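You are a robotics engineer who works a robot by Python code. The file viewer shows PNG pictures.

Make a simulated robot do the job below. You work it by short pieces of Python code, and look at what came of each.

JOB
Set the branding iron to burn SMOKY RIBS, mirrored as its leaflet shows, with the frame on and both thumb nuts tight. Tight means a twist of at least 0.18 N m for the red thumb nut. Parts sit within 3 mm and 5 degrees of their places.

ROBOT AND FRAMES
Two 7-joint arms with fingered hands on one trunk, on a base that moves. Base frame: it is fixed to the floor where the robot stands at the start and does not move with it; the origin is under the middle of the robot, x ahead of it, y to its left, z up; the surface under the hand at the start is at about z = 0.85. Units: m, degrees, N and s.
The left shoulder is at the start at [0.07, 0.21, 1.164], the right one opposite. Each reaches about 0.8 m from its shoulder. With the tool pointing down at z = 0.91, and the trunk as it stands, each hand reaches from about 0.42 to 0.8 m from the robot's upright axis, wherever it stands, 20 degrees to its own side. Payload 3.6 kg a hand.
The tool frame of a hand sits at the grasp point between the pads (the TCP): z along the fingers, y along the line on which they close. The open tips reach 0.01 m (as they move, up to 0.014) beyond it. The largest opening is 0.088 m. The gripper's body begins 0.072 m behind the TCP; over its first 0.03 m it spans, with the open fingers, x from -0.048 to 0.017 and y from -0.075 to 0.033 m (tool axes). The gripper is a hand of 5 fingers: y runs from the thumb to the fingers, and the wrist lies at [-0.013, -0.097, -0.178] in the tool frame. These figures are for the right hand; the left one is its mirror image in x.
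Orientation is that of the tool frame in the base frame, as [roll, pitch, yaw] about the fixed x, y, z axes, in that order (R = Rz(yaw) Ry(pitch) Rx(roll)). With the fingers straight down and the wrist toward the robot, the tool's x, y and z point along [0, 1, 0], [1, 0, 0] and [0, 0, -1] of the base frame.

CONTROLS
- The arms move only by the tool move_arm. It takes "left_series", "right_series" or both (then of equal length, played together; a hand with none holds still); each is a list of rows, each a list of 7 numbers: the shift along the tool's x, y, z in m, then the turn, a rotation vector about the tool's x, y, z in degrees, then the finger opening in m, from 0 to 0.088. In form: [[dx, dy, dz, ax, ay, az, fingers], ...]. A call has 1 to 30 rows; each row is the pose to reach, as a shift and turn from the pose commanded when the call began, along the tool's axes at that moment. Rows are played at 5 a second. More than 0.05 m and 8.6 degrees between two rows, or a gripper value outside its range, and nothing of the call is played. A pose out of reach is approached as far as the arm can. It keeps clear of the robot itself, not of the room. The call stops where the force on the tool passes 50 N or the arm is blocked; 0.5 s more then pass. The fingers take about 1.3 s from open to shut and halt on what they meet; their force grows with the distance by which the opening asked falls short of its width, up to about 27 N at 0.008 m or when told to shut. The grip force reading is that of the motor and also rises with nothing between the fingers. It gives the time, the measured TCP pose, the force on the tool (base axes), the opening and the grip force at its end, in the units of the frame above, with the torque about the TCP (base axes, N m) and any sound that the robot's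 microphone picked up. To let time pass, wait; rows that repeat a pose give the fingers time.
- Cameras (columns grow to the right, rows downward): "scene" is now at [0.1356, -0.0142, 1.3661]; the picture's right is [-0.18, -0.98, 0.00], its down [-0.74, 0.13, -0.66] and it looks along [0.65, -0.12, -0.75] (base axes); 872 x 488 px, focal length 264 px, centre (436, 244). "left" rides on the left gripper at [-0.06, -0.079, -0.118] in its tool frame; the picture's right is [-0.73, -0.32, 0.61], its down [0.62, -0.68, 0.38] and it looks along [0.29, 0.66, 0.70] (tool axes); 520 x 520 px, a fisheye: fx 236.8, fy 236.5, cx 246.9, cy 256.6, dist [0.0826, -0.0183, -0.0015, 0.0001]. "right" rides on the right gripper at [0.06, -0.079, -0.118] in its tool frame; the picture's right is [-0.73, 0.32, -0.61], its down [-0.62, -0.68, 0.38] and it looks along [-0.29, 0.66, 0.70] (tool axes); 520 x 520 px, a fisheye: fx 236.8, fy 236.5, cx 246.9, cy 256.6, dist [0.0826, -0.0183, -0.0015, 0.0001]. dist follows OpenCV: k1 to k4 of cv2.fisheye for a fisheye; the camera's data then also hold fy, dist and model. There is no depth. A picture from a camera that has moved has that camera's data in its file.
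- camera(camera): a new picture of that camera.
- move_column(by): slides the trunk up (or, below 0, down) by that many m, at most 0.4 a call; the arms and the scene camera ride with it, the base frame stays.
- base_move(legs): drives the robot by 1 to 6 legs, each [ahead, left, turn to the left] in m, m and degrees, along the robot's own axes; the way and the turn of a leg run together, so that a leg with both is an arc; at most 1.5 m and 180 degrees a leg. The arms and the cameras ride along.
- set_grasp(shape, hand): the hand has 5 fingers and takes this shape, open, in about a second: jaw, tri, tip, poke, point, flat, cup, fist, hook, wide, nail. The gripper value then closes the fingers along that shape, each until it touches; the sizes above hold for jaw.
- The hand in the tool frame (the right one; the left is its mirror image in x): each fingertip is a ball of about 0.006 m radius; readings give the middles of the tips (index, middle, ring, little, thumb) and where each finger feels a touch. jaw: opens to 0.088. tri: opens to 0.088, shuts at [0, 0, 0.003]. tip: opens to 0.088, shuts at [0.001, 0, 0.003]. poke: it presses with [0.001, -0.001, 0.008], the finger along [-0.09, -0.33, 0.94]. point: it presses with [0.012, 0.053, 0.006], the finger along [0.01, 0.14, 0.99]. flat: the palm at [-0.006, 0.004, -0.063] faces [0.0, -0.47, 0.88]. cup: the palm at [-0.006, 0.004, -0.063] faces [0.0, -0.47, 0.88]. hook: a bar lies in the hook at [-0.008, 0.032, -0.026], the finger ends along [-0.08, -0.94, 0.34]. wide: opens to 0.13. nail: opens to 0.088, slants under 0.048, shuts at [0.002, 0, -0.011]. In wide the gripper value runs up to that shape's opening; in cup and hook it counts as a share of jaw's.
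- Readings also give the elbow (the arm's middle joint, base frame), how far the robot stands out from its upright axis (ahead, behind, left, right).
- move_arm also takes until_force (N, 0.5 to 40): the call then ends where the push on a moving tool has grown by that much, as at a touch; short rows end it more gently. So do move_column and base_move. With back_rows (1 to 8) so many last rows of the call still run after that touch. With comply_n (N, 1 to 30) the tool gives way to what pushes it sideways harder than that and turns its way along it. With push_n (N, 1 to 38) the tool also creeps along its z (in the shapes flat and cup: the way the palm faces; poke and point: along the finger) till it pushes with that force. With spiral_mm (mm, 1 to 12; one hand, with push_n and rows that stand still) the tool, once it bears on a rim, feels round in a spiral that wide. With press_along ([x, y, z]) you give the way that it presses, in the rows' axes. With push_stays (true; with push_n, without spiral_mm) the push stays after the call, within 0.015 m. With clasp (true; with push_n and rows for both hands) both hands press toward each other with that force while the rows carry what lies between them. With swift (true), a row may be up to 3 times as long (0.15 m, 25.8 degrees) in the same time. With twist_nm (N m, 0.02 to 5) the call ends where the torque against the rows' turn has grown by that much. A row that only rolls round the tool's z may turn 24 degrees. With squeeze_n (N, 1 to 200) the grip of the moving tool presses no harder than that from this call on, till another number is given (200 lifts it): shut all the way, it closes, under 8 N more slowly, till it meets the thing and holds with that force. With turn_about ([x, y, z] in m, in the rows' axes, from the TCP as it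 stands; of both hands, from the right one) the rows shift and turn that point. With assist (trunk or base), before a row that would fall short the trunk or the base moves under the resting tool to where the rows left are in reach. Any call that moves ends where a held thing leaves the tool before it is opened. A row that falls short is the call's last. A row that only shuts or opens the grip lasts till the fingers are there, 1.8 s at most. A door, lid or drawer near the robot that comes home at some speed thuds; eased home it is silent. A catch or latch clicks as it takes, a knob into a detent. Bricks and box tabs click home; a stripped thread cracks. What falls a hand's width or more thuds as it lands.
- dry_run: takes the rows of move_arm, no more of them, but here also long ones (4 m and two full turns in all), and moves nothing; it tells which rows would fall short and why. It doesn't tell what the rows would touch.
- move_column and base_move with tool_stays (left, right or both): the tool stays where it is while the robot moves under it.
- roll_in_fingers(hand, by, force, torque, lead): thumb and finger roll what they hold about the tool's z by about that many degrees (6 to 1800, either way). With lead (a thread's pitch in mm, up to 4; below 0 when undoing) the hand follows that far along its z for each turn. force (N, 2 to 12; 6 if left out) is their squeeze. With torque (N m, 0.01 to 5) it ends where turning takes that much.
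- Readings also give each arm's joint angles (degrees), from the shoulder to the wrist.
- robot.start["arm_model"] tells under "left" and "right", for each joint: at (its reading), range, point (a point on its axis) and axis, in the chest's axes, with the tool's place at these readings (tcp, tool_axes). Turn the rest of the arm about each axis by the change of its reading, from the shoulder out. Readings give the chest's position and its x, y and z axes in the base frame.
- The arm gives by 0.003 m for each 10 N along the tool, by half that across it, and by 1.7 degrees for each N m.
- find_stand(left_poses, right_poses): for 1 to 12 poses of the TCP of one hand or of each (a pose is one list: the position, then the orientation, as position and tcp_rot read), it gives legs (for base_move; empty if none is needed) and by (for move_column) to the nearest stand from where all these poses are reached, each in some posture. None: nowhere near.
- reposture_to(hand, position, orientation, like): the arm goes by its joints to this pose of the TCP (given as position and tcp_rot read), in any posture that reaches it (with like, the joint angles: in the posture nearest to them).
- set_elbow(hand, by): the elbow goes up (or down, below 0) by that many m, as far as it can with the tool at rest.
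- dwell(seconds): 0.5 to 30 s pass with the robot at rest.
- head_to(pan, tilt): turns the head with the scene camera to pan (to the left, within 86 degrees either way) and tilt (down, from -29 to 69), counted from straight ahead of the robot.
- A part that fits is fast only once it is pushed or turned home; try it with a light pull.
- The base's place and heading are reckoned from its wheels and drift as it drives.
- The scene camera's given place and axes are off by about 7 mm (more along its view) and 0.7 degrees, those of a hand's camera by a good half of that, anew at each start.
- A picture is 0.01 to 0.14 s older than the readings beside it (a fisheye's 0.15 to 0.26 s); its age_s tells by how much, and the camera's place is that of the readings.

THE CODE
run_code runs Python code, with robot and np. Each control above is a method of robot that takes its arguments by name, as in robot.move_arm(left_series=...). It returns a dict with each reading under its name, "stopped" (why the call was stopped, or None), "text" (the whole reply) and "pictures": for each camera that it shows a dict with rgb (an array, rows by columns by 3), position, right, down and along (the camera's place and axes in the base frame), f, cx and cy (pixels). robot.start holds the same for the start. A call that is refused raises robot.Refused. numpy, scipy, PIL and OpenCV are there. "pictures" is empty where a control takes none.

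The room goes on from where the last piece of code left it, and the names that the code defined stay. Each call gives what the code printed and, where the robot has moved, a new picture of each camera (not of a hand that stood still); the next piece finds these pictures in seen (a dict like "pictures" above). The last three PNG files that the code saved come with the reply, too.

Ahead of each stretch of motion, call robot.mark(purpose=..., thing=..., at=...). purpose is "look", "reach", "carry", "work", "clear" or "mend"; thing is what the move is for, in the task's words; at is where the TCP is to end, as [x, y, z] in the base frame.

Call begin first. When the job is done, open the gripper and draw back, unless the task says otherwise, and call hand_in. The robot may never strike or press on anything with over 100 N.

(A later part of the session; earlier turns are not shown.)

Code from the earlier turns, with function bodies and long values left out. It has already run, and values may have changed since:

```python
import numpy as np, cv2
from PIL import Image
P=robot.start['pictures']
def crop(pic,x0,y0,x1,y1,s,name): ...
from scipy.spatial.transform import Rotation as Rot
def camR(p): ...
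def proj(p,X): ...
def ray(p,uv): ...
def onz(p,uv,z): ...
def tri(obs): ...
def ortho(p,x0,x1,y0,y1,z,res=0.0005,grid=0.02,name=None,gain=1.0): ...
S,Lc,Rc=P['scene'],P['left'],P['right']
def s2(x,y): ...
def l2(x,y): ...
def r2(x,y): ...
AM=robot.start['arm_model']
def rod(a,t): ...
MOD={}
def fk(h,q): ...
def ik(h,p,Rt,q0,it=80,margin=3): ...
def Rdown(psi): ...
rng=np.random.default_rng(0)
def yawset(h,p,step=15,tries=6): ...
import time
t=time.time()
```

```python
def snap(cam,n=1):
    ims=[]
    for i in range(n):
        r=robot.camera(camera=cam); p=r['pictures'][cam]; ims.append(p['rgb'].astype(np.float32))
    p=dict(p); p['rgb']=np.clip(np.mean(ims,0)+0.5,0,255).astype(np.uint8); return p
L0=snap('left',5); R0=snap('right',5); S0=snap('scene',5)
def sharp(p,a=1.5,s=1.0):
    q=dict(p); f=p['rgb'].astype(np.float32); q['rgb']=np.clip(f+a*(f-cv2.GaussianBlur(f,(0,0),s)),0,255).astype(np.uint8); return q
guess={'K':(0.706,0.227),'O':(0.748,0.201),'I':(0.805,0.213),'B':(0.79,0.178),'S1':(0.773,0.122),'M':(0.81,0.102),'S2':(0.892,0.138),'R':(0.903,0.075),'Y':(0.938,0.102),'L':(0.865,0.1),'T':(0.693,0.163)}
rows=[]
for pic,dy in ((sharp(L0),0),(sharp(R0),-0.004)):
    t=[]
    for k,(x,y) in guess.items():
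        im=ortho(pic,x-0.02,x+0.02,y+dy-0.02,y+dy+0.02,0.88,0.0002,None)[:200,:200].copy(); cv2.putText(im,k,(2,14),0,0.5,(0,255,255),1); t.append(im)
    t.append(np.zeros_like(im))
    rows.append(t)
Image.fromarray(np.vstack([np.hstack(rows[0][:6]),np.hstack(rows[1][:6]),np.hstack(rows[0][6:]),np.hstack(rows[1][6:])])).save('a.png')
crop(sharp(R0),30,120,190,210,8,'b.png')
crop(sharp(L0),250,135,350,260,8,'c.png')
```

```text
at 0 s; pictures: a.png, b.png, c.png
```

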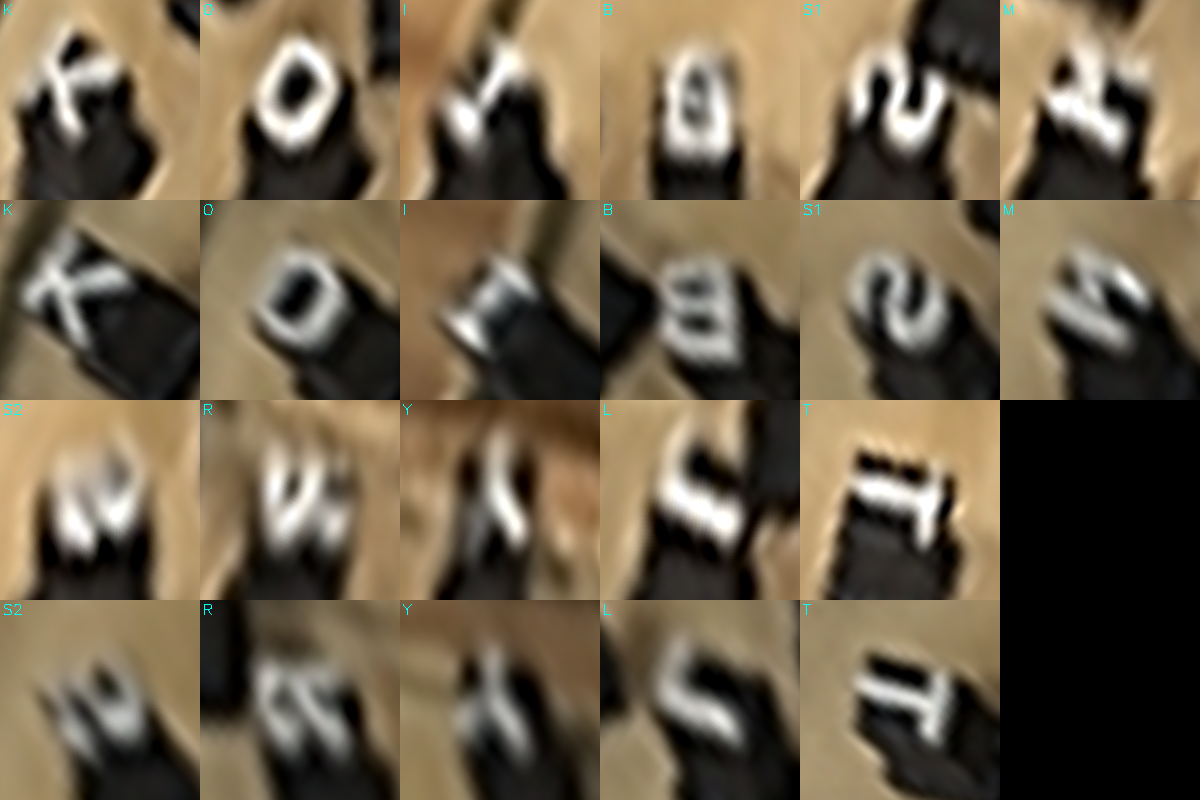

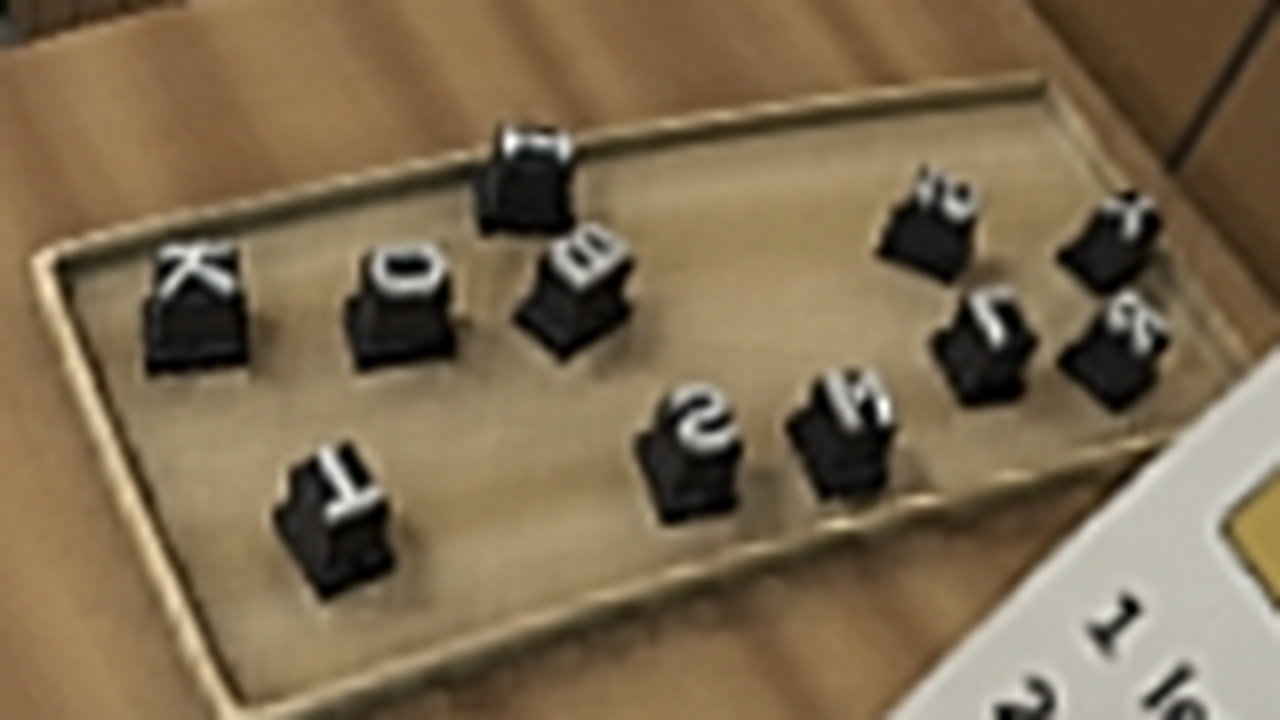

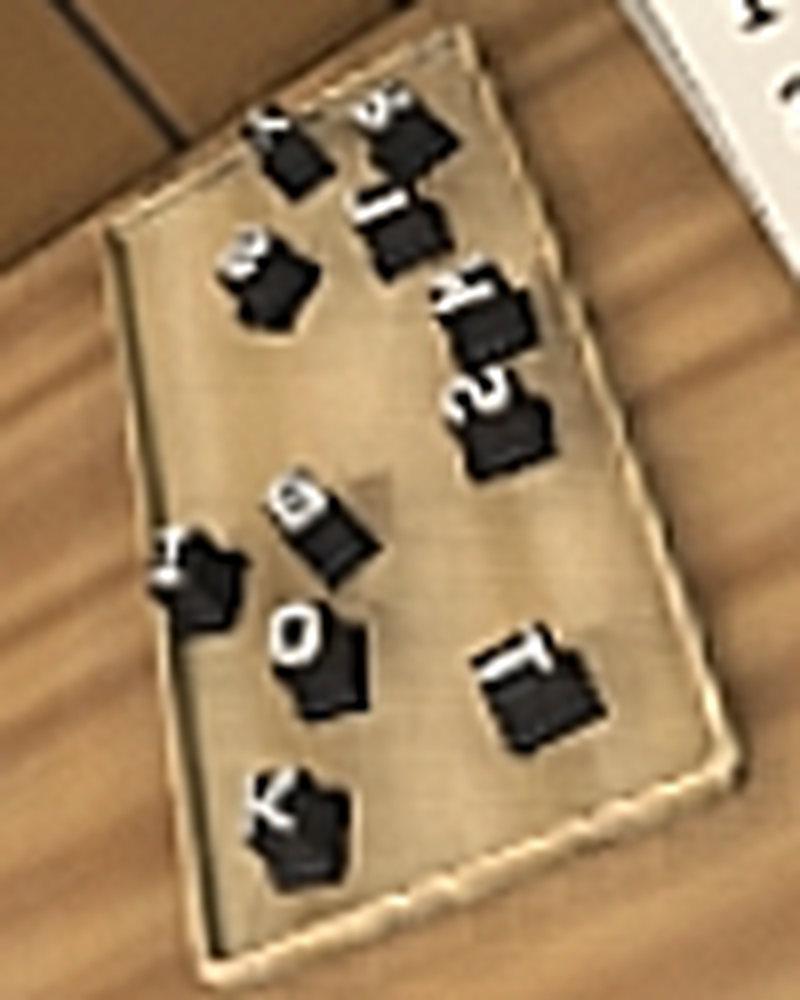

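```python
def rodB(a,t):
    K=np.array([[0,-a[2],a[1]],[a[2],0,-a[0]],[-a[1],a[0],0]]); return np.eye(3)+np.sin(t)[:,None,None]*K+(1-np.cos(t))[:,None,None]*(K@K)
def fkB(h,q):
    m=MOD[h]; N=len(q); R=np.tile(np.eye(3),(N,1,1)); t=np.zeros((N,3)); pts=np.zeros((N,7,3)); axs=np.zeros((N,7,3))
    for i in range(7):
        pts[:,i]=R@m['pt'][i]+t; axs[:,i]=R@m['ax'][i]
        Ri=rodB(m['ax'][i],q[:,i]-m['at'][i]); ti=m['pt'][i]-Ri@m['pt'][i]
        t=np.einsum('nij,nj->ni',R,ti)+t; R=R@Ri
    return R@m['tcp']+t,R@m['T'],pts,axs
def ikB(h,p,Rt,q,it=50,margin=5):
    m=MOD[h]; lo=m['rng'][:,0]+np.radians(margin); hi=m['rng'][:,1]-np.radians(margin); q=np.clip(q,lo,hi)
    for k in range(it):
        x,R,pts,axs=fkB(h,q)
        e=np.c_[p-x,0.3*Rot.from_matrix(Rt@R.transpose(0,2,1)).as_rotvec()]
        J=np.concatenate([np.cross(axs,x[:,None]-pts),0.3*axs],2).transpose(0,2,1)
        free=np.ones((len(q),7),bool)
        for _ in range(2):
            Jf=J*free[:,None]; dq=(Jf.transpose(0,2,1)@np.linalg.solve(Jf@Jf.transpose(0,2,1)+2e-4*np.eye(6),e[...,None]))[...,0]
            free&=~(((q>=hi-1e-6)&(dq>0))|((q<=lo+1e-6)&(dq<0)))
        n=np.abs(dq).max(1,keepdims=True); q=np.clip(q+dq*np.minimum(1,0.3/np.maximum(n,1e-9)),lo,hi)
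    return q,np.linalg.norm(e,axis=1)
PHI=-16.0
def uv2xy(u,v,phi=PHI):
    c,s=np.cos(np.radians(phi)),np.sin(np.radians(phi)); return np.array([c*u-s*v,s*u+c*v])
# targets: x,y,z,psi
tg={'Y':(0.938,0.102,0.875,0),'R':(0.903,0.075,0.875,-2),'S2':(0.892,0.138,0.875,-65),'K':(0.706,0.227,0.875,53),'M':(0.81,0.102,0.875,-30),
 'pY':(*uv2xy(0.467,0.415),0.89,-196),'pYh':(*uv2xy(0.467,0.415),0.95,-196),'pK':(*uv2xy(0.467,0.39),0.89,-106),'pR':(*uv2xy(0.425,0.33),0.89,-106),'pI':(*uv2xy(0.425,0.355),0.89,-16),'pIh':(*uv2xy(0.425,0.355),0.95,-16),'nut':(*uv2xy(0.446,0.28),0.89,-50)}
stands=[(u0,v0,hd,cz) for u0 in (0.13,0.16,0.19) for v0 in (0.0,0.08,0.16,0.24) for hd in (-16,-30) for cz in (1.165,1.22,1.28)]
seeds=np.array([MOD['left']['at']]+[np.radians(s) for s in ([30,70,0,100,60,-30,0],[0,100,40,110,60,-50,-60],[60,40,100,90,90,-60,100],[60,90,-20,90,0,30,-100],[30,90,0,120,0,60,100])])
Pp=[];Rr=[];Q=[]
for st in stands:
    b=uv2xy(st[0],st[1])
    for k,t_ in tg.items():
        d=uv2xy(*(np.array(t_[:2])-b),phi=-st[2])
        for s in seeds: Pp.append([*d,t_[2]-st[3]]); Rr.append(Rdown(t_[3]-st[2])); Q.append(s)
t=time.time(); q,e=ikB('left',np.array(Pp),np.array(Rr),np.array(Q),margin=8); print(time.time()-t)
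e=e.reshape(len(stands),len(tg),len(seeds)).min(2)
for st,ee in zip(stands,e):
    bad=[(k,round(x*1000)) for k,x in zip(tg,ee) if x>0.001]
    if len(bad)<=2: print(st,bad)
lp=[[*t_[:3],180,0,90+t_[3]] for t_ in tg.values()]
lp=[[float(a) for a in p] for p in lp]
r=robot.find_stand(left_poses=lp); print(r['text'])
```

```text
4.743129730224609
(0.13, 0.0, -30, 1.28) [('S2', 25), ('pIh', 25)]
(0.16, 0.0, -30, 1.28) [('S2', 3), ('pIh', 32)]
(0.19, 0.0, -30, 1.28) [('pIh', 36), ('nut', 5)]
legs: [[0.3, -0.15, 0.0], [0.0, 0.0, -30.0]]
by: 0.0
at 0 s; pictures: scene
```

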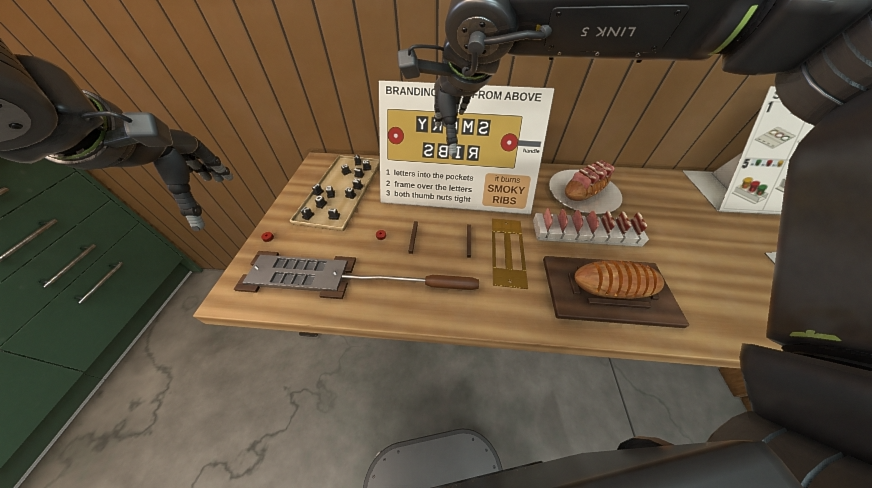

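```python
czs=(1.16,1.24,1.32,1.39)
stands=[(u0,v0,hd) for u0 in (0.10,0.14,0.18) for v0 in (-0.05,0.03,0.11,0.19,0.27,0.35) for hd in (0,-16,-32)]
def evalst(h,stands,tg,czs,seeds,margin=5):
    Pp=[];Rr=[];Q=[]
    for st in stands:
        b=uv2xy(st[0],st[1])
        for k,t_ in tg.items():
            d=uv2xy(*(np.array(t_[:2])-b),phi=-st[2]); R_=Rdown(t_[3]-st[2])
            for cz in czs:
                for s in seeds: Pp.append([*d,t_[2]-cz]); Rr.append(R_); Q.append(s)
    q,e=ikB(h,np.array(Pp),np.array(Rr),np.array(Q),margin=margin,it=40)
    return e.reshape(len(stands),len(tg),len(czs),len(seeds)).min(3)
E=evalst('left',stands,tg,czs,seeds)
print(list(tg))
for st,ee in zip(stands,E):
    nb=(ee.min(1)>0.001).sum()
    if nb<=2: print(st,' '.join(k+':'+(''.join('#' if x<0.001 else '.' for x in r) if r.min()<0.001 else '(%2d)'%(r.min()*1000)) for k,r in zip(tg,ee)))
```

```text
['Y', 'R', 'S2', 'K', 'M', 'pY', 'pYh', 'pK', 'pR', 'pI', 'pIh', 'nut']
(0.1, -0.05, -32) Y:( 1) R:##.. S2:(41) K:#### M:#### pY:###. pYh:#### pK:#### pR:#### pI:#### pIh:.### nut:####
(0.1, 0.03, -16) Y:(25) R:#... S2:(44) K:#### M:###. pY:#.## pYh:.#.# pK:#### pR:#### pI:.### pIh:..## nut:.###
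(0.1, 0.03, -32) Y:##.. R:###. S2:( 4) K:#### M:#### pY:#### pYh:###. pK:#### pR:#### pI:..## pIh:..## nut:.###
(0.1, 0.11, -16) Y:(21) R:#... S2:(23) K:.### M:#### pY:#.## pYh:.### pK:#### pR:#### pI:..## pIh:...# nut:.###
(0.1, 0.11, -32) Y:##.. R:###. S2:##.. K:#### M:#### pY:##.. pYh:###. pK:#### pR:#### pI:..## pIh:...# nut:..##
(0.1, 0.19, -16) Y:(20) R:#... S2:(30) K:.### M:#### pY:.### pYh:.### pK:#### pR:#### pI:..## pIh:...# nut:.###
(0.1, 0.19, -32) Y:##.. R:###. S2:##.. K:#.## M:#### pY:#### pYh:##.# pK:#### pR:.### pI:..## pIh:...# nut:..##
(0.1, 0.27, -32) Y:##.. R:##.. S2:##.. K:..## M:#### pY:#### pYh:#### pK:#### pR:.### pI:..## pIh:...# nut:..##
(0.1, 0.35, -32) Y:#... R:#... S2:##.. K:.### M:#### pY:#### pYh:#### pK:#### pR:.### pI:..## pIh:...# nut:.###
(0.14, -0.05, -16) Y:( 6) R:##.. S2:(37) K:#### M:#### pY:#... pYh:##.. pK:#### pR:#### pI:.### pIh:.### nut:####
(0.14, -0.05, -32) Y:##.. R:###. S2:( 7) K:#### M:#### pY:#### pYh:#### pK:#### pR:#### pI:.### pIh:.### nut:.###
(0.14, 0.03, -16) Y:#... R:##.. S2:( 8) K:#### M:#### pY:#.## pYh:##.# pK:#### pR:#### pI:..## pIh:...# nut:..##
(0.14, 0.03, -32) Y:###. R:#### S2:##.. K:#### M:#### pY:#### pYh:#### pK:#### pR:#### pI:..## pIh:...# nut:..##
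(0.14, 0.11, -16) Y:##.. R:##.. S2:#... K:.### M:#### pY:#### pYh:#### pK:#### pR:#### pI:..## pIh:...# nut:..##
(0.14, 0.11, -32) Y:###. R:#### S2:###. K:#### M:#### pY:#### pYh:#### pK:#### pR:.### pI:..## pIh:...# nut:..##
(0.14, 0.19, -16) Y:#... R:##.. S2:##.. K:.### M:#### pY:#### pYh:#### pK:#### pR:.### pI:..## pIh:...# nut:..##
(0.14, 0.19, -32) Y:###. R:#### S2:###. K:#.## M:#### pY:##.# pYh:##.. pK:.### pR:..## pI:...# pIh:...# nut:..##
(0.14, 0.27, -16) Y:#... R:##.. S2:##.. K:.##. M:#### pY:#### pYh:#### pK:#### pR:.### pI:..## pIh:...# nut:.###
(0.14, 0.27, -32) Y:###. R:###. S2:###. K:..## M:#### pY:#.## pYh:#### pK:.### pR:..## pI:..## pIh:...# nut:..##
(0.14, 0.35, -32) Y:##.. R:###. S2:###. K:..## M:#### pY:#### pYh:#### pK:.### pR:.### pI:..## pIh:...# nut:.###
(0.18, -0.05, 0) Y:(21) R:#... S2:(49) K:#### M:###. pY:#### pYh:#### pK:#### pR:#### pI:.### pIh:.### nut:####
(0.18, -0.05, -16) Y:##.. R:###. S2:( 7) K:#### M:#### pY:##.. pYh:###. pK:#### pR:#### pI:.### pIh:..## nut:.###
(0.18, -0.05, -32) Y:###. R:#### S2:##.. K:#### M:#### pY:#### pYh:#### pK:#### pR:#### pI:.### pIh:..## nut:.###
(0.18, 0.03, 0) Y:( 5) R:##.. S2:(23) K:#.## M:#### pY:..## pYh:...# pK:#### pR:#### pI:..## pIh:..## nut:.###
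(0.18, 0.03, -16) Y:##.. R:###. S2:##.. K:#### M:#### pY:##.# pYh:##.. pK:#### pR:#### pI:..## pIh:...# nut:..##
(0.18, 0.03, -32) Y:#### R:#### S2:###. K:#### M:#### pY:#### pYh:#### pK:#### pR:#### pI:..## pIh:...# nut:..##
(0.18, 0.11, 0) Y:#... R:##.. S2:( 1) K:#.## M:#### pY:.### pYh:..## pK:#### pR:#### pI:..## pIh:...# nut:..##
(0.18, 0.11, -16) Y:###. R:###. S2:###. K:#.## M:#### pY:##.# pYh:###. pK:#### pR:.### pI:..## pIh:...# nut:..##
(0.18, 0.11, -32) Y:#### R:#### S2:#### K:#.## M:#### pY:#### pYh:#### pK:#### pR:..## pI:..## pIh:...# nut:..##
(0.18, 0.19, 0) Y:( 2) R:#... S2:#... K:...# M:#### pY:#### pYh:#### pK:#### pR:#### pI:..## pIh:...# nut:..##
(0.18, 0.19, -16) Y:###. R:###. S2:###. K:..## M:#### pY:#### pYh:#### pK:#### pR:..## pI:..## pIh:...# nut:..##
(0.18, 0.19, -32) Y:#### R:#### S2:#### K:#..# M:#### pY:#### pYh:#### pK:.### pR:..## pI:...# pIh:...# nut:..##
(0.18, 0.27, -16) Y:##.. R:###. S2:###. K:( 3) M:#### pY:#### pYh:#### pK:.### pR:..## pI:..## pIh:...# nut:..##
(0.18, 0.27, -32) Y:#### R:#### S2:#### K:...# M:#### pY:#.## pYh:##.# pK:..## pR:..## pI:..## pIh:...# nut:..##
(0.18, 0.35, -16) Y:#... R:##.. S2:###. K:(42) M:#### pY:#### pYh:#### pK:.### pR:.### pI:..## pIh:...# nut:####
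(0.18, 0.35, -32) Y:###. R:###. S2:#### K:..## M:#### pY:#### pYh:#### pK:..## pR:..## pI:..## pIh:...# nut:..##
at 0 s; pictures: none, as the robot has not moved
```

```python
tg2=dict(tg); tg2['K2']=(0.706,0.227,0.93,53); tg2['Yh']=(0.938,0.102,0.93,0); tg2['S2h']=(0.892,0.138,0.93,-65)
tg2['fr']=(0.51,-0.26,0.855,-106); tg2['pfr']=(*uv2xy(0.446,0.367),0.93,-16)
czs=(1.28,1.31,1.34,1.37,1.40)
stands=[(u0,v0,hd) for u0 in (0.13,0.16,0.19) for v0 in (-0.08,-0.03,0.02,0.07) for hd in (-26,-34,-42)]
E=evalst('left',stands,tg2,czs,seeds[:5],margin=7)
for st,ee in zip(stands,E):
    ok=(ee<0.001).all(0)
    nb=(ee>0.001).sum(0).min()
    if nb<=1: print(st,''.join('#' if o else '.' for o in ok),' '.join(k+':'+(''.join('#' if x<0.001 else '.' for x in r)) for k,r in zip(tg2,ee) if r.max()>0.001))
```

```text
(0.13, 0.07, -42) ..... Y:####. S2:##... pK:.#### pR:.#### pI:.#### pIh:...## nut:.#### S2h:####. pfr:..###
(0.16, 0.02, -34) ..... Y:####. S2:##... pK:.#### pR:.#### pIh:..### nut:.#### S2h:###.. pfr:.####
(0.16, 0.02, -42) ..... Y:####. S2:##... pK:...## pR:...## pIh:..### S2h:####. pfr:.####
(0.16, 0.07, -34) ..... Y:####. S2:###.. pI:.#### pIh:...## nut:.#### pfr:..###
(0.16, 0.07, -42) ...#. S2:####. pK:..### pR:..### pI:.#### pIh:...## nut:.#### pfr:..###
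(0.19, 0.02, -26) ..... Y:####. S2:##... pI:.#### pIh:...## nut:.#### S2h:####. pfr:..###
(0.19, 0.02, -34) ..... S2:###.. pK:..### pR:..### pI:.#### pIh:...## nut:.#### pfr:.####
(0.19, 0.02, -42) ..... S2:####. pK:...## pR:....# pIh:..### nut:.#### pfr:.####
(0.19, 0.07, -26) ..... S2:###.. K:..### pY:.#### pYh:##.## pI:..### pIh:....# nut:..### K2:#..## pfr:...##
(0.19, 0.07, -34) ..... S2:####. K:..### pK:.#### pR:.#### pI:..### pIh:....# nut:..### K2:##.## pfr:...##
(0.19, 0.07, -42) ....# pK:...## pR:...## pI:..### pIh:....# nut:..### pfr:..###
at 0 s; pictures: none, as the robot has not moved
```

```python
ST={'r':robot.start}
def upd(r):
    if 'left_position' in r: ST['r']=r
    return r
def pose(h,r=None):
    r=r or ST['r']; return np.array(r[h+'_position'],float),Rot.from_euler('xyz',r[h+'_tcp_rot'],degrees=True).as_matrix()
def psi_of(R): return np.degrees(np.arctan2(R[1,1],R[0,1]))
def torow(p0,R0,p,R,w):
    return [*map(float,R0.T@(p-p0)),*map(float,Rot.from_matrix(R0.T@R).as_rotvec(degrees=True)),float(w)]
def rel(st,cz,t_):
    b=uv2xy(st[0],st[1]); d=uv2xy(*(np.array(t_[:2])-b),phi=-st[2])
    return np.array([d[0]+0.004,d[1]+0.001,t_[2]-(cz-1.1645)]),t_[3]-st[2]
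def drypath(st,cz,lst):
    p0,R0=pose('left'); rows=[]
    for t_ in lst:
        p,ps=rel(st,cz,t_); rows.append(torow(p0,R0,p,Rdown(ps),0.04))
    return robot.dry_run(left_series=rows)['text']
st=(0.16,0.05,-37); cz=1.355
def hi(k,z=0.95): t_=list(tg2[k]); t_[2]=z; return t_
print(drypath(st,cz,[hi('K'),tg2['K'],hi('K'),(0.62,0.24,0.95,-30),hi('pK'),tg2['pK'],hi('pK'),hi('M'),tg2['M'],hi('M'),hi('pR'),tg2['pR']]))
print(drypath(st,cz,[hi('Y'),tg2['Y'],hi('Y'),(0.72,0.2,0.95,-60),(0.62,0.24,0.95,-130),hi('pY'),tg2['pY'],hi('pY'),(0.62,0.24,0.95,-130),(0.72,0.2,0.95,-60),hi('pI'),tg2['pI']]))
print(drypath(st,cz,[hi('S2'),tg2['S2'],hi('S2'),hi('pI'),tg2['pI'],hi('pI'),hi('fr'),tg2['fr'],hi('fr'),tg2['pfr']]))
```

```text
left hand would fall short: row 8, 9, 10 (row 8: joint 1, 7 at its end (1 is at the shoulder); short by 0.207 m and 54.0 degrees; another posture of the arm reaches the last pose; with assist the robot looks for a place from which the rows are in reach)
left fingertips at the last pose, as now bent (base frame): [[0.163, 0.31, 0.698], [0.177, 0.314, 0.697], [0.19, 0.319, 0.7], [0.201, 0.325, 0.716], [0.132, 0.404, 0.699]]
left hand would fall short: row 1, 2, 3, 4 (row 1: joint 1 at its end (1 is at the shoulder); short by 0.071 m and 6.0 degrees; another posture of the arm reaches the last pose; with assist the robot looks for a place from which the rows are in reach)
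left fingertips at the last pose, as now bent (base frame): [[0.189, 0.394, 0.698], [0.185, 0.407, 0.697], [0.18, 0.42, 0.7], [0.173, 0.431, 0.716], [0.095, 0.363, 0.699]]
left hand would fall short: row 1, 2, 3, 4, 7, 8, 10 (row 1: joint 1, 5 at its end (1 is at the shoulder); short by 0.081 m and 5.0 degrees; another posture of the arm reaches the last pose; with assist the robot looks for a place from which the rows are in reach)
left fingertips at the last pose, as now bent (base frame): [[0.204, 0.412, 0.738], [0.2, 0.426, 0.737], [0.195, 0.439, 0.74], [0.189, 0.45, 0.756], [0.11, 0.382, 0.739]]
at 0 s; pictures: scene
```

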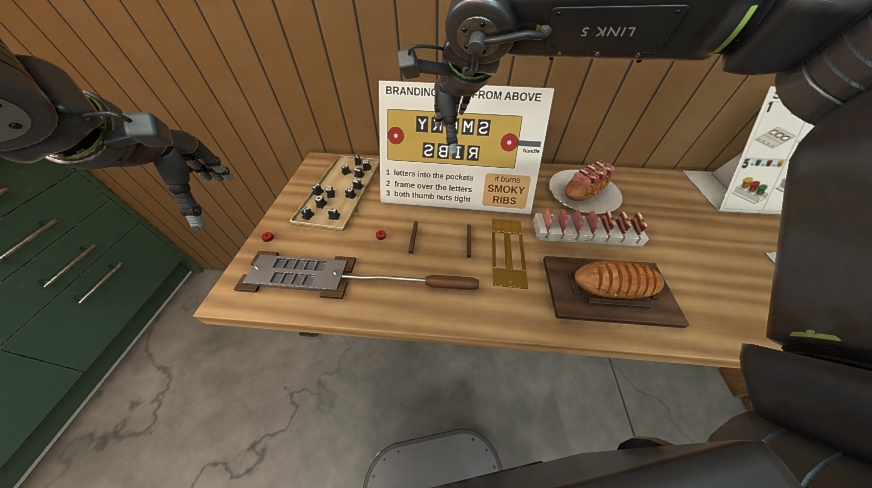

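```python
np.set_printoptions(suppress=True,linewidth=160,precision=4)
def sols(h,p,R,N=300,margin=4):
    m=MOD[h]; Q=rng.uniform(m['rng'][:,0],m['rng'][:,1],(N,7))
    q,e=ikB(h,np.tile(p,(N,1)),np.tile(R,(N,1,1)),Q,margin=margin,it=60); return q[e<5e-4]
for k in ['K','M','Y','S2','pK','pY','pI','pIh','fr']:
    p,ps=rel(st,cz-(0.03 if k=='S2' else 0),tg2[k]); p=p-np.array([0.0026,0,1.1645])
    q=sols('left',p,Rdown(ps)); print(k,len(q),p,ps)
    if not len(q): continue
    el=fkB('left',q)[2][:,3]; qd=np.degrees(q)
    for a in (0,1):
        for b in (0,1):
            s=((qd[:,1]>90)==a)&((qd[:,5]>0)==b)
            if s.any():
                o=np.argsort(el[s,2]); 
                for i in (o[0],o[len(o)//2],o[-1]): print('   ',a,b,s.sum(),qd[s][i].round(0),el[s][i].round(2))
```

```text
K 175 [ 0.2972  0.5032 -0.48  ] 90
    0 0 79 [ -4.  -4.  42. 102. -28. -72.  50.] [ 0.07  0.21 -0.31]
    0 0 79 [-10.  70. -34. 102.  22. -77. 132.] [ 0.07  0.49 -0.12]
    0 0 79 [  79.   71. -143.  102.   35.  -63.  158.] [ 0.18  0.49 -0.04]
    0 1 96 [  -4.   -4.   42.  102.  152.   72. -130.] [ 0.07  0.21 -0.31]
    0 1 96 [ -10.   70.  -34.  102. -158.   77.  -48.] [ 0.07  0.49 -0.12]
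    0 1 96 [  79.   71. -143.  102. -145.   63.  -22.] [ 0.18  0.49 -0.04]
M 185 [ 0.4555  0.4659 -0.48  ] 7
    0 0 93 [  9.   9.  40.  81.  23. -64. -39.] [ 0.14  0.27 -0.29]
    0 0 93 [ 33.  70. -75.  81.  33. -18.  59.] [ 0.14  0.49 -0.1 ]
    0 0 93 [  80.   64. -143.   81.  -18.  -15.  134.] [ 0.21  0.48 -0.05]
    0 1 92 [  10.    7.   42.   81. -158.   64.  140.] [ 0.14  0.27 -0.29]
    0 1 92 [  15.   67.  -50.   81. -139.   23. -139.] [ 0.12  0.48 -0.13]
    0 1 92 [ 80.  11. 143.  81. 144.  52.  52.] [ 0.36  0.29 -0.07]
Y 189 [ 0.5577  0.5429 -0.48  ] 37
    0 0 112 [ 33.  21.  30.  41.  -2. -43.   2.] [ 0.24  0.33 -0.22]
    0 0 112 [ 45.  48. -68.  41.  48. -30.  51.] [ 0.23  0.42 -0.15]
    0 0 112 [  71.   43. -143.   41.   79.  -11.   76.] [ 0.28  0.41 -0.1 ]
    0 1 77 [ 42.  13.  59.  41. 160.  40. 165.] [ 0.27  0.3  -0.21]
    0 1 77 [ 71.  18. 143.  41. 110.  17. 119.] [ 0.33  0.32 -0.11]
    0 1 77 [  71.   43. -143.   41. -101.   11. -104.] [ 0.28  0.41 -0.1 ]
S2 184 [ 0.4993  0.544  -0.45  ] -28
    0 0 104 [ 37.  33.  39.  30.  36. -72. -87.] [ 0.23  0.39 -0.18]
    0 0 104 [ 54.  56. -96.  30. 160. -46. -91.] [ 0.22  0.45 -0.12]
    0 0 104 [  68.   51. -143.   30. -154.  -46. -104.] [ 0.25  0.44 -0.1 ]
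    0 1 80 [  37.   34.   36.   30. -142.   72.   94.] [ 0.23  0.39 -0.18]
    0 1 80 [ 48.  56. -78.  30. -36.  47.  93.] [ 0.22  0.45 -0.13]
    0 1 80 [  67.   51. -143.   30.   25.   46.   76.] [ 0.25  0.44 -0.1 ]
pK 119 [ 0.1662  0.4284 -0.465 ] -69
    0 0 27 [ -48.   34.   34.   99.   88.  -77. -102.] [-0.1   0.4  -0.18]
    0 0 27 [ -52.   40.   31.   99.   94.  -71. -103.] [-0.1   0.42 -0.16]
    0 0 27 [ -62.   52.   26.   99.  107.  -56. -106.] [-0.08  0.46 -0.11]
    0 1 47 [-48.  34.  34.  99. -92.  77.  78.] [-0.1   0.4  -0.18]
    0 1 47 [166.  85. 116.  99.   7.  30.  20.] [ 0.08  0.52 -0.  ]
    0 1 47 [135.  82. 143.  99.  19.  31.  11.] [0.1  0.52 0.  ]
    1 1 45 [  74.   98. -143.   99.  -18.   31.   39.] [ 0.04  0.52 -0.01]
    1 1 45 [  43.   95. -116.   99.   -6.   30.   30.] [ 0.06  0.52 -0.01]
    1 1 45 [-62. 103. -26.  99.  33.  34.   0.] [0.13 0.51 0.  ]
pY 179 [ 0.1572  0.4518 -0.465 ] -159
    0 0 82 [ 57.  -5. 116.  99. -89. -77. 103.] [ 0.32  0.21 -0.18]
    0 0 82 [ -31.   78.  -17.   99.   89.  -77. -153.] [ 0.05  0.51 -0.07]
    0 0 82 [  81.   83. -143.   99.  103.  -61. -155.] [ 0.12  0.51 -0.03]
    0 1 89 [ 57.  -5. 116.  99.  91.  77. -77.] [ 0.32  0.21 -0.18]
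    0 1 89 [-31.  78. -17.  99. -91.  77.  27.] [ 0.05  0.51 -0.07]
    0 1 89 [  81.   83. -143.   99.  -77.   61.   25.] [ 0.12  0.51 -0.03]
    1 0 4 [ 164.   97.  143.   99.   93.  -71. -153.] [ 0.07  0.51 -0.06]
    1 0 4 [ 164.   97.  143.   99.   93.  -71. -153.] [ 0.07  0.51 -0.06]
    1 0 4 [ 166.   97.  141.   99.   94.  -71. -153.] [ 0.08  0.51 -0.06]
    1 1 4 [164.  97. 143.  99. -87.  71.  27.] [ 0.07  0.51 -0.06]
    1 1 4 [164.  97. 143.  99. -87.  71.  27.] [ 0.07  0.51 -0.06]
    1 1 4 [166.  97. 141.  99. -86.  71.  27.] [ 0.08  0.51 -0.06]
pI 158 [ 0.1395  0.3807 -0.465 ] 21
    0 0 72 [-45. -19.  48. 126.  44. -52. -38.] [-0.13  0.13 -0.22]
    0 0 72 [  47.   86. -143.  126.  -44.  -65.  144.] [ 0.08  0.51 -0.04]
    0 0 72 [-61.  86. -31. 126. -45. -60. 138.] [ 0.04  0.51 -0.04]
    0 1 54 [ -45.  -19.   48.  126. -136.   52.  142.] [-0.13  0.13 -0.22]
    0 1 54 [  47.   86. -143.  126.  136.   65.  -36.] [ 0.08  0.51 -0.04]
    0 1 54 [-62.  85. -31. 126. 135.  60. -42.] [ 0.04  0.51 -0.04]
    1 0 16 [166.  92. 100. 126. -44. -62. 141.] [ 0.06  0.52 -0.04]
    1 0 16 [124.  94. 143. 126. -45. -61. 139.] [ 0.05  0.51 -0.04]
    1 0 16 [124.  94. 143. 126. -45. -61. 139.] [ 0.05  0.51 -0.04]
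    1 1 16 [166.  92. 100. 126. 136.  62. -39.] [ 0.06  0.52 -0.04]
    1 1 16 [135.  93. 132. 126. 135.  61. -40.] [ 0.05  0.51 -0.04]
    1 1 16 [124.  94. 143. 126. 135.  61. -41.] [ 0.05  0.51 -0.04]
pIh 171 [ 0.1395  0.3807 -0.405 ] 21
    0 0 46 [-48. -19.  52. 137.  45. -60. -32.] [-0.14  0.13 -0.21]
    0 0 46 [-54. -14.  47. 137.  44. -54. -25.] [-0.17  0.16 -0.19]
    0 0 46 [166.  81.  98. 137. -45. -65. 143.] [0.07 0.52 0.02]
    0 1 52 [ -48.  -19.   52.  137. -135.   60.  148.] [-0.14  0.13 -0.21]
    0 1 52 [114.  75. 143. 137. 135.  74. -28.] [0.13 0.51 0.01]
    0 1 52 [166.  81.  98. 137. 135.  65. -37.] [0.07 0.52 0.02]
    1 0 45 [-62. 104. -40. 137. -45. -72. 151.] [0.13 0.51 0.01]
    1 0 45 [  23.  100. -117.  137.  -45.  -60.  138.] [0.04 0.52 0.02]
    1 0 45 [  45.  103. -136.  137.  -44.  -57.  133.] [0.02 0.51 0.02]
    1 1 28 [-62. 104. -40. 137. 135.  72. -29.] [0.13 0.51 0.01]
    1 1 28 [  54.  105. -143.  137.  136.   54.  -50.] [0.   0.51 0.02]
    1 1 28 [  43.  102. -134.  137.  135.   57.  -46.] [0.02 0.51 0.02]
fr 140 [ 0.4337 -0.0037 -0.5   ] -69
    0 0 77 [  7.  -3. -18.  83.  29. -69. -56.] [ 0.13  0.18 -0.3 ]
    0 0 77 [ 51.  26. -97.  83.  57. -28.  -3.] [ 0.29  0.32 -0.18]
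    0 0 77 [  79.   11. -143.   83.  -19.   -8.  111.] [ 0.36  0.25 -0.08]
    0 1 63 [   7.   -6.  -15.   83. -153.   70.  121.] [ 0.13  0.17 -0.3 ]
    0 1 63 [  62.   23. -113.   83. -125.   19. -168.] [ 0.32  0.31 -0.15]
    0 1 63 [  75.   15. -135.   83. -160.    8. -115.] [ 0.35  0.27 -0.1 ]
at 0 s; pictures: none, as the robot has not moved
```

```python
def drym(st,cz,lst):
    p0,R0=pose('right'); rows=[]
    for t_ in lst:
        p,ps=rel(st,cz,t_); p[1]*=-1; rows.append(torow(p0,R0,p,Rdown(-ps),0.04))
    t=robot.dry_run(right_series=rows)['text'].split('\n')[0]
    return t.replace('right hand would fall short','SHORT').replace('(1 is at the shoulder)','').replace('with assist the robot looks for a place from which the rows are in reach','')
def cyc(pick,place,nxt=None):
    a=[(*pick[:2],0.94,pick[2]),(*pick[:2],0.875,pick[2]),(*pick[:2],0.94,pick[2])]
    mid=((pick[0]+place[0])/2,(pick[1]+place[1])/2,0.95,(pick[2]+place[2])/2)
    a+=[mid,(*place[:2],0.93,place[2]),(*place[:2],0.885,place[2]),(*place[:2],0.93,place[2])]
    nxt=nxt or (0.79,0.18,-20)
    a+=[((nxt[0]+place[0])/2,(nxt[1]+place[1])/2,0.95,(nxt[2]+place[2])/2),(*nxt[:2],0.94,nxt[2])]
    return a
far=uv2xy(0.467,0.39); near=uv2xy(0.425,0.35)
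cycles={'Kx':((0.706,0.227,53),(*far,-106)),'Kl':((0.706,0.227,-37),(*far,-196)),'M':((0.81,0.102,-30),(*far,-106)),'Y':((0.938,0.102,0),(*far,-196)),'R':((0.903,0.075,-2),(*near,-106)),'S2':((0.892,0.138,-65),(*far,-16)),'B':((0.79,0.178,0),(*near,-16))}
for st,cz in [((0.16,0.07,-37),1.36),((0.16,0.19,-30),1.38),((0.16,0.3,-30),1.38),((0.17,0.15,-16),1.36)]:
    print(st,cz)
    for k,c in cycles.items(): print('  ',k,drym(st,cz,cyc(*c)))
```

```text
(0.16, 0.07, -37) 1.36
   Kx SHORT: row 1, 4, 5, 6, 7, 8 (row 1: joint 3, 6 at its end ; short by 0.26 m and 39.0 degrees; another posture of the arm reaches the last pose; )
   Kl SHORT: row 2, 3, 5, 6, 7, 8 (row 2: joint 3, 5 at its end ; short by 0.054 m and 0.0 degrees; another posture of the arm reaches the last pose; )
   M SHORT: row 4, 9 (row 4: joint 7 at its end ; short by 0.049 m and 13.0 degrees; another posture of the arm reaches the last pose; )
   Y SHORT: row 4, 5, 6, 7, 8, 9 (row 4: joint 7 at its end ; short by 0.124 m and 60.0 degrees; another posture of the arm reaches the last pose; )
   R every row is in reach
   S2 SHORT: row 1, 2, 3, 4, 5, 6, 7, 8, 9 (row 1: joint 3, 7 at its end ; short by 0.193 m and 10.0 degrees; another posture of the arm reaches the last pose; )
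   B every row is in reach
(0.16, 0.19, -30) 1.38
   Kx SHORT: row 4, 5, 6, 7, 8, 9 (row 4: joint 3, 5 at its end ; short by 0.037 m and 39.0 degrees; another posture of the arm reaches the last pose; )
   Kl SHORT: row 4, 5, 6, 7, 8, 9 (row 4: joint 3, 7 at its end ; short by 0.037 m and 39.0 degrees; another posture of the arm reaches the last pose; )
   M SHORT: row 5, 7, 8 (row 5: joint 3, 7 at its end ; short by 0.058 m and 16.0 degrees; another posture of the arm reaches the last pose; )
   Y SHORT: row 4, 5, 6, 7, 8, 9 (row 4: joint 3, 5 at its end ; short by 0.046 m and 22.0 degrees; another posture of the arm reaches the last pose; )
   R every row is in reach
   S2 SHORT: row 1, 2, 3, 4, 5, 6, 7, 8, 9 (row 1: joint 7 at its end ; short by 0.107 m and 9.0 degrees; another posture of the arm reaches the last pose; )
   B SHORT: row 4, 5, 6, 7, 8, 9 (row 4: joint 3, 5 at its end ; short by 0.073 m and 5.0 degrees; another posture of the arm reaches the last pose; )
(0.16, 0.3, -30) 1.38
   Kx SHORT: row 4, 5, 6, 7, 8, 9 (row 4: joint 3, 5 at its end ; short by 0.016 m and 17.0 degrees; another posture of the arm reaches the last pose; )
   Kl SHORT: row 1, 2, 3, 4, 5, 6, 7, 8, 9 (row 1: joint 5 at its end ; short by 0.033 m and 1.0 degrees; another posture of the arm reaches the last pose; )
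   M every row is in reach
   Y SHORT: row 2, 4, 5, 6, 7, 8, 9 (row 2: the arm is stretched; short by 0.028 m and 0.0 degrees; another posture of the arm reaches the last pose; )
   R every row is in reach
   S2 SHORT: row 1, 2, 3, 5, 6, 7, 8, 9 (row 1: joint 7 at its end ; short by 0.059 m and 5.0 degrees; another posture of the arm reaches the last pose; )
   B SHORT: row 5, 6, 7, 8 (row 5: joint 3, 6 at its end ; short by 0.1 m and 6.0 degrees; another posture of the arm reaches the last pose; )
(0.17, 0.15, -16) 1.36
   Kx SHORT: row 4, 5, 6, 7, 8 (row 4: joint 3, 5 at its end ; short by 0.032 m and 32.0 degrees; another posture of the arm reaches the last pose; )
   Kl SHORT: row 4, 5, 6, 7, 8, 9 (row 4: joint 3, 7 at its end ; short by 0.045 m and 48.0 degrees; another posture of the arm reaches the last pose; )
   M SHORT: row 5, 6, 7, 8 (row 5: joint 3, 7 at its end ; short by 0.107 m and 28.0 degrees; another posture of the arm reaches the last pose; )
   Y SHORT: row 2, 3, 4, 5, 8, 9 (row 2: the arm is stretched; short by 0.043 m and 0.0 degrees; another posture of the arm reaches the last pose; )
   R SHORT: row 5, 6, 7, 8 (row 5: joint 3, 7 at its end ; short by 0.066 m and 16.0 degrees; another posture of the arm reaches the last pose; )
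   S2 SHORT: row 1, 2, 3, 4, 5, 6, 7, 8 (row 1: joint 7 at its end ; short by 0.132 m and 16.0 degrees; another posture of the arm reaches the last pose; )
   B SHORT: row 4, 5, 6, 7, 8 (row 4: joint 5 at its end ; short by 0.041 m and 2.0 degrees; another posture of the arm reaches the last pose; )
at 0 s; pictures: scene
```

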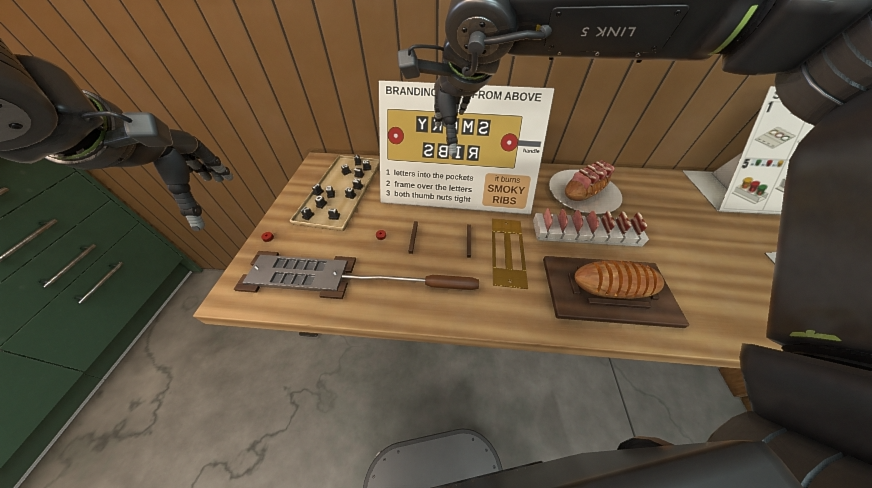

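```python
def pk(u,v): return uv2xy(u,v)
seq=[('K',(0.706,0.227,-37),(*pk(0.467,0.39),-196)),('S1',(0.773,0.122,-20),(*pk(0.425,0.40),-106)),('M',(0.81,0.102,-28),(*pk(0.467,0.34),-106)),
('O',(0.748,0.201,-37),(*pk(0.467,0.365),-16)),('B',(0.79,0.178,0),(*pk(0.425,0.377),-16)),('R',(0.903,0.075,-2),(*pk(0.425,0.33),-106)),
('I',(0.805,0.213,-37),(*pk(0.425,0.353),-16)),('S2',(0.892,0.138,-65),(*pk(0.467,0.316),-16)),('Y',(0.938,0.102,0),(*pk(0.467,0.414),-196))]
def dense(way):
    out=[way[0]]
    for a,b in zip(way[:-1],way[1:]):
        a=np.array(a,float);b=np.array(b,float); n=int(max(np.linalg.norm(b[:3]-a[:3])/0.04,abs(b[3]-a[3])/12,1))+1
        out+=[a+(b-a)*i/n for i in range(1,n+1)]
    return np.array(out)
stands=[(u0,v0,hd,cz) for u0 in (0.10,0.14,0.18) for v0 in (0.05,0.15,0.25,0.35,0.45) for hd in (-10,-25,-40) for cz in (1.26,1.32,1.38)]
s0=np.radians([[10,10,10,80,20,-60,-20],[30,45,-50,80,50,-35,10]])
SS=np.repeat(np.array(stands),len(s0),0); Q0=np.tile(s0,(len(stands),1))
def relB(SS,t_):
    b=np.array([uv2xy(s[0],s[1]) for s in SS]); d=np.array(t_[:2])-b; c,s=np.cos(np.radians(-SS[:,2])),np.sin(np.radians(-SS[:,2]))
    p=np.c_[c*d[:,0]-s*d[:,1],s*d[:,0]+c*d[:,1],t_[2]-SS[:,3]]
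    R=Rot.from_euler('xyz',np.c_[np.full(len(SS),180),np.zeros(len(SS)),90+t_[3]-SS[:,2]],degrees=True).as_matrix(); return p,R
res={}
t=time.time()
for k,a,b in seq:
    way=[(0.76,0.18,0.95,-25),(*a[:2],0.93,a[2]),(*a[:2],0.875,a[2]),(*a[:2],0.93,a[2]),(*b[:2],0.93,b[2]),(*b[:2],0.885,b[2])]
    D=dense(way); q,e=ikB('left',*relB(SS,D[0]),Q0,it=30,margin=3); em=e.copy()
    for t_ in D[1:]:
        q,e=ikB('left',*relB(SS,t_),q,it=6,margin=3); em=np.maximum(em,e)
    res[k]=em
print(time.time()-t)
Em=np.array(list(res.values())).T
for s,ee,i in sorted(zip(map(tuple,SS),Em,range(len(SS))),key=lambda z:((z[1]>0.002).sum(),z[1].sum()))[:30]:
    print(np.array(s),i%2,[(k,int(x*1000)) for k,x in zip(res,ee) if x>0.002])
```

```text
9.438971042633057
[  0.18   0.35 -40.     1.38] 0 []
[  0.14   0.25 -40.     1.38] 0 []
[  0.18   0.15 -25.     1.38] 0 []
[  0.14   0.15 -40.     1.38] 0 []
[  0.18   0.15 -25.     1.38] 1 []
[  0.18   0.15 -40.     1.38] 0 []
[  0.14   0.25 -40.     1.38] 1 []
[  0.18   0.05 -40.     1.38] 0 []
[  0.18   0.25 -40.     1.38] 1 []
[  0.18   0.25 -40.     1.38] 0 []
[  0.18   0.35 -25.     1.32] 0 []
[  0.18   0.35 -40.     1.38] 1 [('B', 3)]
[  0.18   0.25 -25.     1.38] 1 [('Y', 248)]
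[  0.18   0.25 -25.     1.38] 0 [('Y', 255)]
[  0.18   0.45 -40.     1.32] 0 [('B', 6), ('R', 2)]
[  0.18   0.05 -25.     1.32] 0 [('I', 5), ('S2', 9)]
[  0.18   0.45 -40.     1.38] 1 [('R', 15), ('Y', 207)]
[  0.18   0.45 -40.     1.38] 0 [('R', 17), ('Y', 208)]
[  0.14   0.35 -40.     1.38] 0 [('R', 246), ('Y', 15)]
[  0.18   0.35 -25.     1.38] 1 [('R', 235), ('Y', 31)]
[  0.18   0.05 -25.     1.38] 0 [('S2', 24), ('Y', 246)]
[  0.18   0.05 -10.     1.32] 1 [('S2', 35), ('Y', 251)]
[  0.14   0.35 -25.     1.32] 0 [('R', 247), ('Y', 46)]
[  0.14   0.05 -25.     1.32] 1 [('S2', 306), ('Y', 7)]
[  0.14   0.05 -25.     1.32] 0 [('S2', 306), ('Y', 8)]
[  0.1    0.15 -40.     1.38] 0 [('S2', 292), ('Y', 23)]
[  0.18   0.05 -10.     1.32] 0 [('S2', 32), ('Y', 293)]
[  0.14   0.45 -40.     1.38] 1 [('R', 215), ('Y', 198)]
[  0.14   0.45 -40.     1.38] 0 [('R', 215), ('Y', 200)]
[  0.18   0.35 -25.     1.38] 0 [('R', 235), ('Y', 228)]
at 0 s; pictures: none, as the robot has not moved
```

```python
st=(0.16,0.20,-38); cz=1.375
p,ps=rel(st,cz,(0.70,0.20,0.98,-30)); print(p,ps)
pc=p-np.array([0.0026,0,1.1645])
q=sols('left',pc,Rdown(ps)); qd=np.degrees(q); el=fkB('left',q)[2][:,3]
s=(qd[:,1]<90)&(qd[:,5]<0); o=np.argsort(el[s,1])
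for i in o[::8]: print(qd[s][i].round(0),el[s][i].round(2))
qt,_=ik('left',pc,Rdown(ps),np.radians([0,30,-10,100,35,-58,5])); print(np.degrees(qt))
qq=np.linspace(MOD['left']['at'],qt,11); x,R_,pts,_=fkB('left',qq); print((x+[0,0,cz]).round(3))
```

```text
[0.359  0.3442 0.7695] 8
[  85.  -19.  136.  127.  -18.  -77. -128.] [ 0.36  0.13 -0.04]
[  90.  -14.  141.  127.  -20.  -74. -134.] [ 0.37  0.15 -0.02]
[-16.  -1.  29. 127.  18. -77. -17.] [ 0.01  0.22 -0.3 ]
[-17.   0.  28. 127.  18. -77. -15.] [ 0.    0.23 -0.3 ]
[-22.  12.  22. 127.  21. -72.  -2.] [-0.02  0.28 -0.29]
[-30.  37.  10. 127.  22. -62.  25.] [-0.03  0.4  -0.22]
[-33.  63.  -2. 127.  18. -52.  56.] [ 0.01  0.48 -0.13]
[  91.   83. -143.  127.    4.  -46.   99.] [ 0.12  0.51 -0.02]
[  91.   83. -143.  127.    4.  -46.   99.] [ 0.12  0.51 -0.02]
[ -7.  83. -39. 127.   9. -47.  84.] [ 0.08  0.51 -0.06]
[ 14.  85. -61. 127.   8. -47.  88.] [ 0.09  0.51 -0.05]
[  53.   86. -103.  127.    6.  -46.   93.] [ 0.1   0.51 -0.04]
[-29.7338  35.7732  10.9206 127.0257  22.2972 -62.2656  24.1445]
[[0.463 0.234 1.336]
 [0.47  0.273 1.315]
 [0.471 0.309 1.287]
 [0.468 0.34  1.253]
 [0.46  0.364 1.214]
 [0.448 0.381 1.173]
 [0.432 0.389 1.131]
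 [0.414 0.39  1.089]
 [0.395 0.382 1.049]
 [0.376 0.367 1.012]
 [0.356 0.344 0.98 ]]
at 0 s; pictures: none, as the robot has not moved
```

```python
robot.mark(purpose='reach',thing='letters in the tray',at=[0.70,0.20,0.98])
r=upd(robot.move_column(by=0.21)); print(r['stopped'],r['chest position'],r['left_position'])
r=upd(robot.reposture_to(hand='left',position=[0.359,0.344,0.98],orientation=[180,0,98],like=[-30,36,11,127,22,-62,24]))
r=upd(robot.set_grasp(shape='tip',hand='left')); print(r['text'])
L1=snap('left',3)
```

```text
None [0.0035, -0.0002, 1.3726] [0.4698, 0.2349, 1.3319]
time_s: 7.3
left_position: [0.3586, 0.3436, 0.9815]
left_tcp_rot: [-179.8, 0.1, 97.8]
left_ft_force: [0.0, -0.8, -0.1]
left_moment: [0.01, 0.0, 0.0]
left_width: 0.086
left_finger_force: 0.0
left_shape: tip
left_fingertips: [[-0.0003, 0.048, 0.0025], [0.0065, -0.0039, -0.0353], [0.0215, -0.0058, -0.0427], [0.0299, -0.0081, -0.0477], [0.0003, -0.0496, 0.0007]]
left_joint angles: [-29.8, 35.6, 11.3, 127.6, 22.6, -62.7, 23.8]
left_elbow: [-0.0271, 0.3926, 1.1458]
right_position: [0.5583, -0.1064, 1.3419]
right_tcp_rot: [-179.9, 0.1, 89.9]
right_ft_force: [-0.5, 0.0, -0.8]
right_moment: [0.02, -0.02, 0.0]
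right_width: 0.0878
right_finger_force: 0.1
right_shape: jaw
right_fingertips: [[0.0045, 0.0494, 0.0016], [-0.009, 0.05, 0.0031], [-0.0225, 0.0499, 0.0], [-0.0359, 0.0485, -0.0161], [0.0001, -0.0502, 0.0007]]
right_joint angles: [125.8, 34.2, -110.1, 101.0, -95.1, 69.9, -112.2]
right_elbow: [0.2899, -0.3585, 1.5246]
trunk travel left (down, up): [-0.91, 0.03]
robot x, y, heading: [0.004, 0.0014, 0.1]
stands out: [0.623, 0.267, 0.465, 0.431]
chest position: [0.0025, 0.0015, 1.3743]
chest axes: [[1.0, 0.0, -0.0018], [0.0, 1.0, -0.0005], [0.0018, 0.0005, 1.0]]
head pan, tilt: [-10.3, 48.9]
at 7 s; pictures: scene, right, left
```

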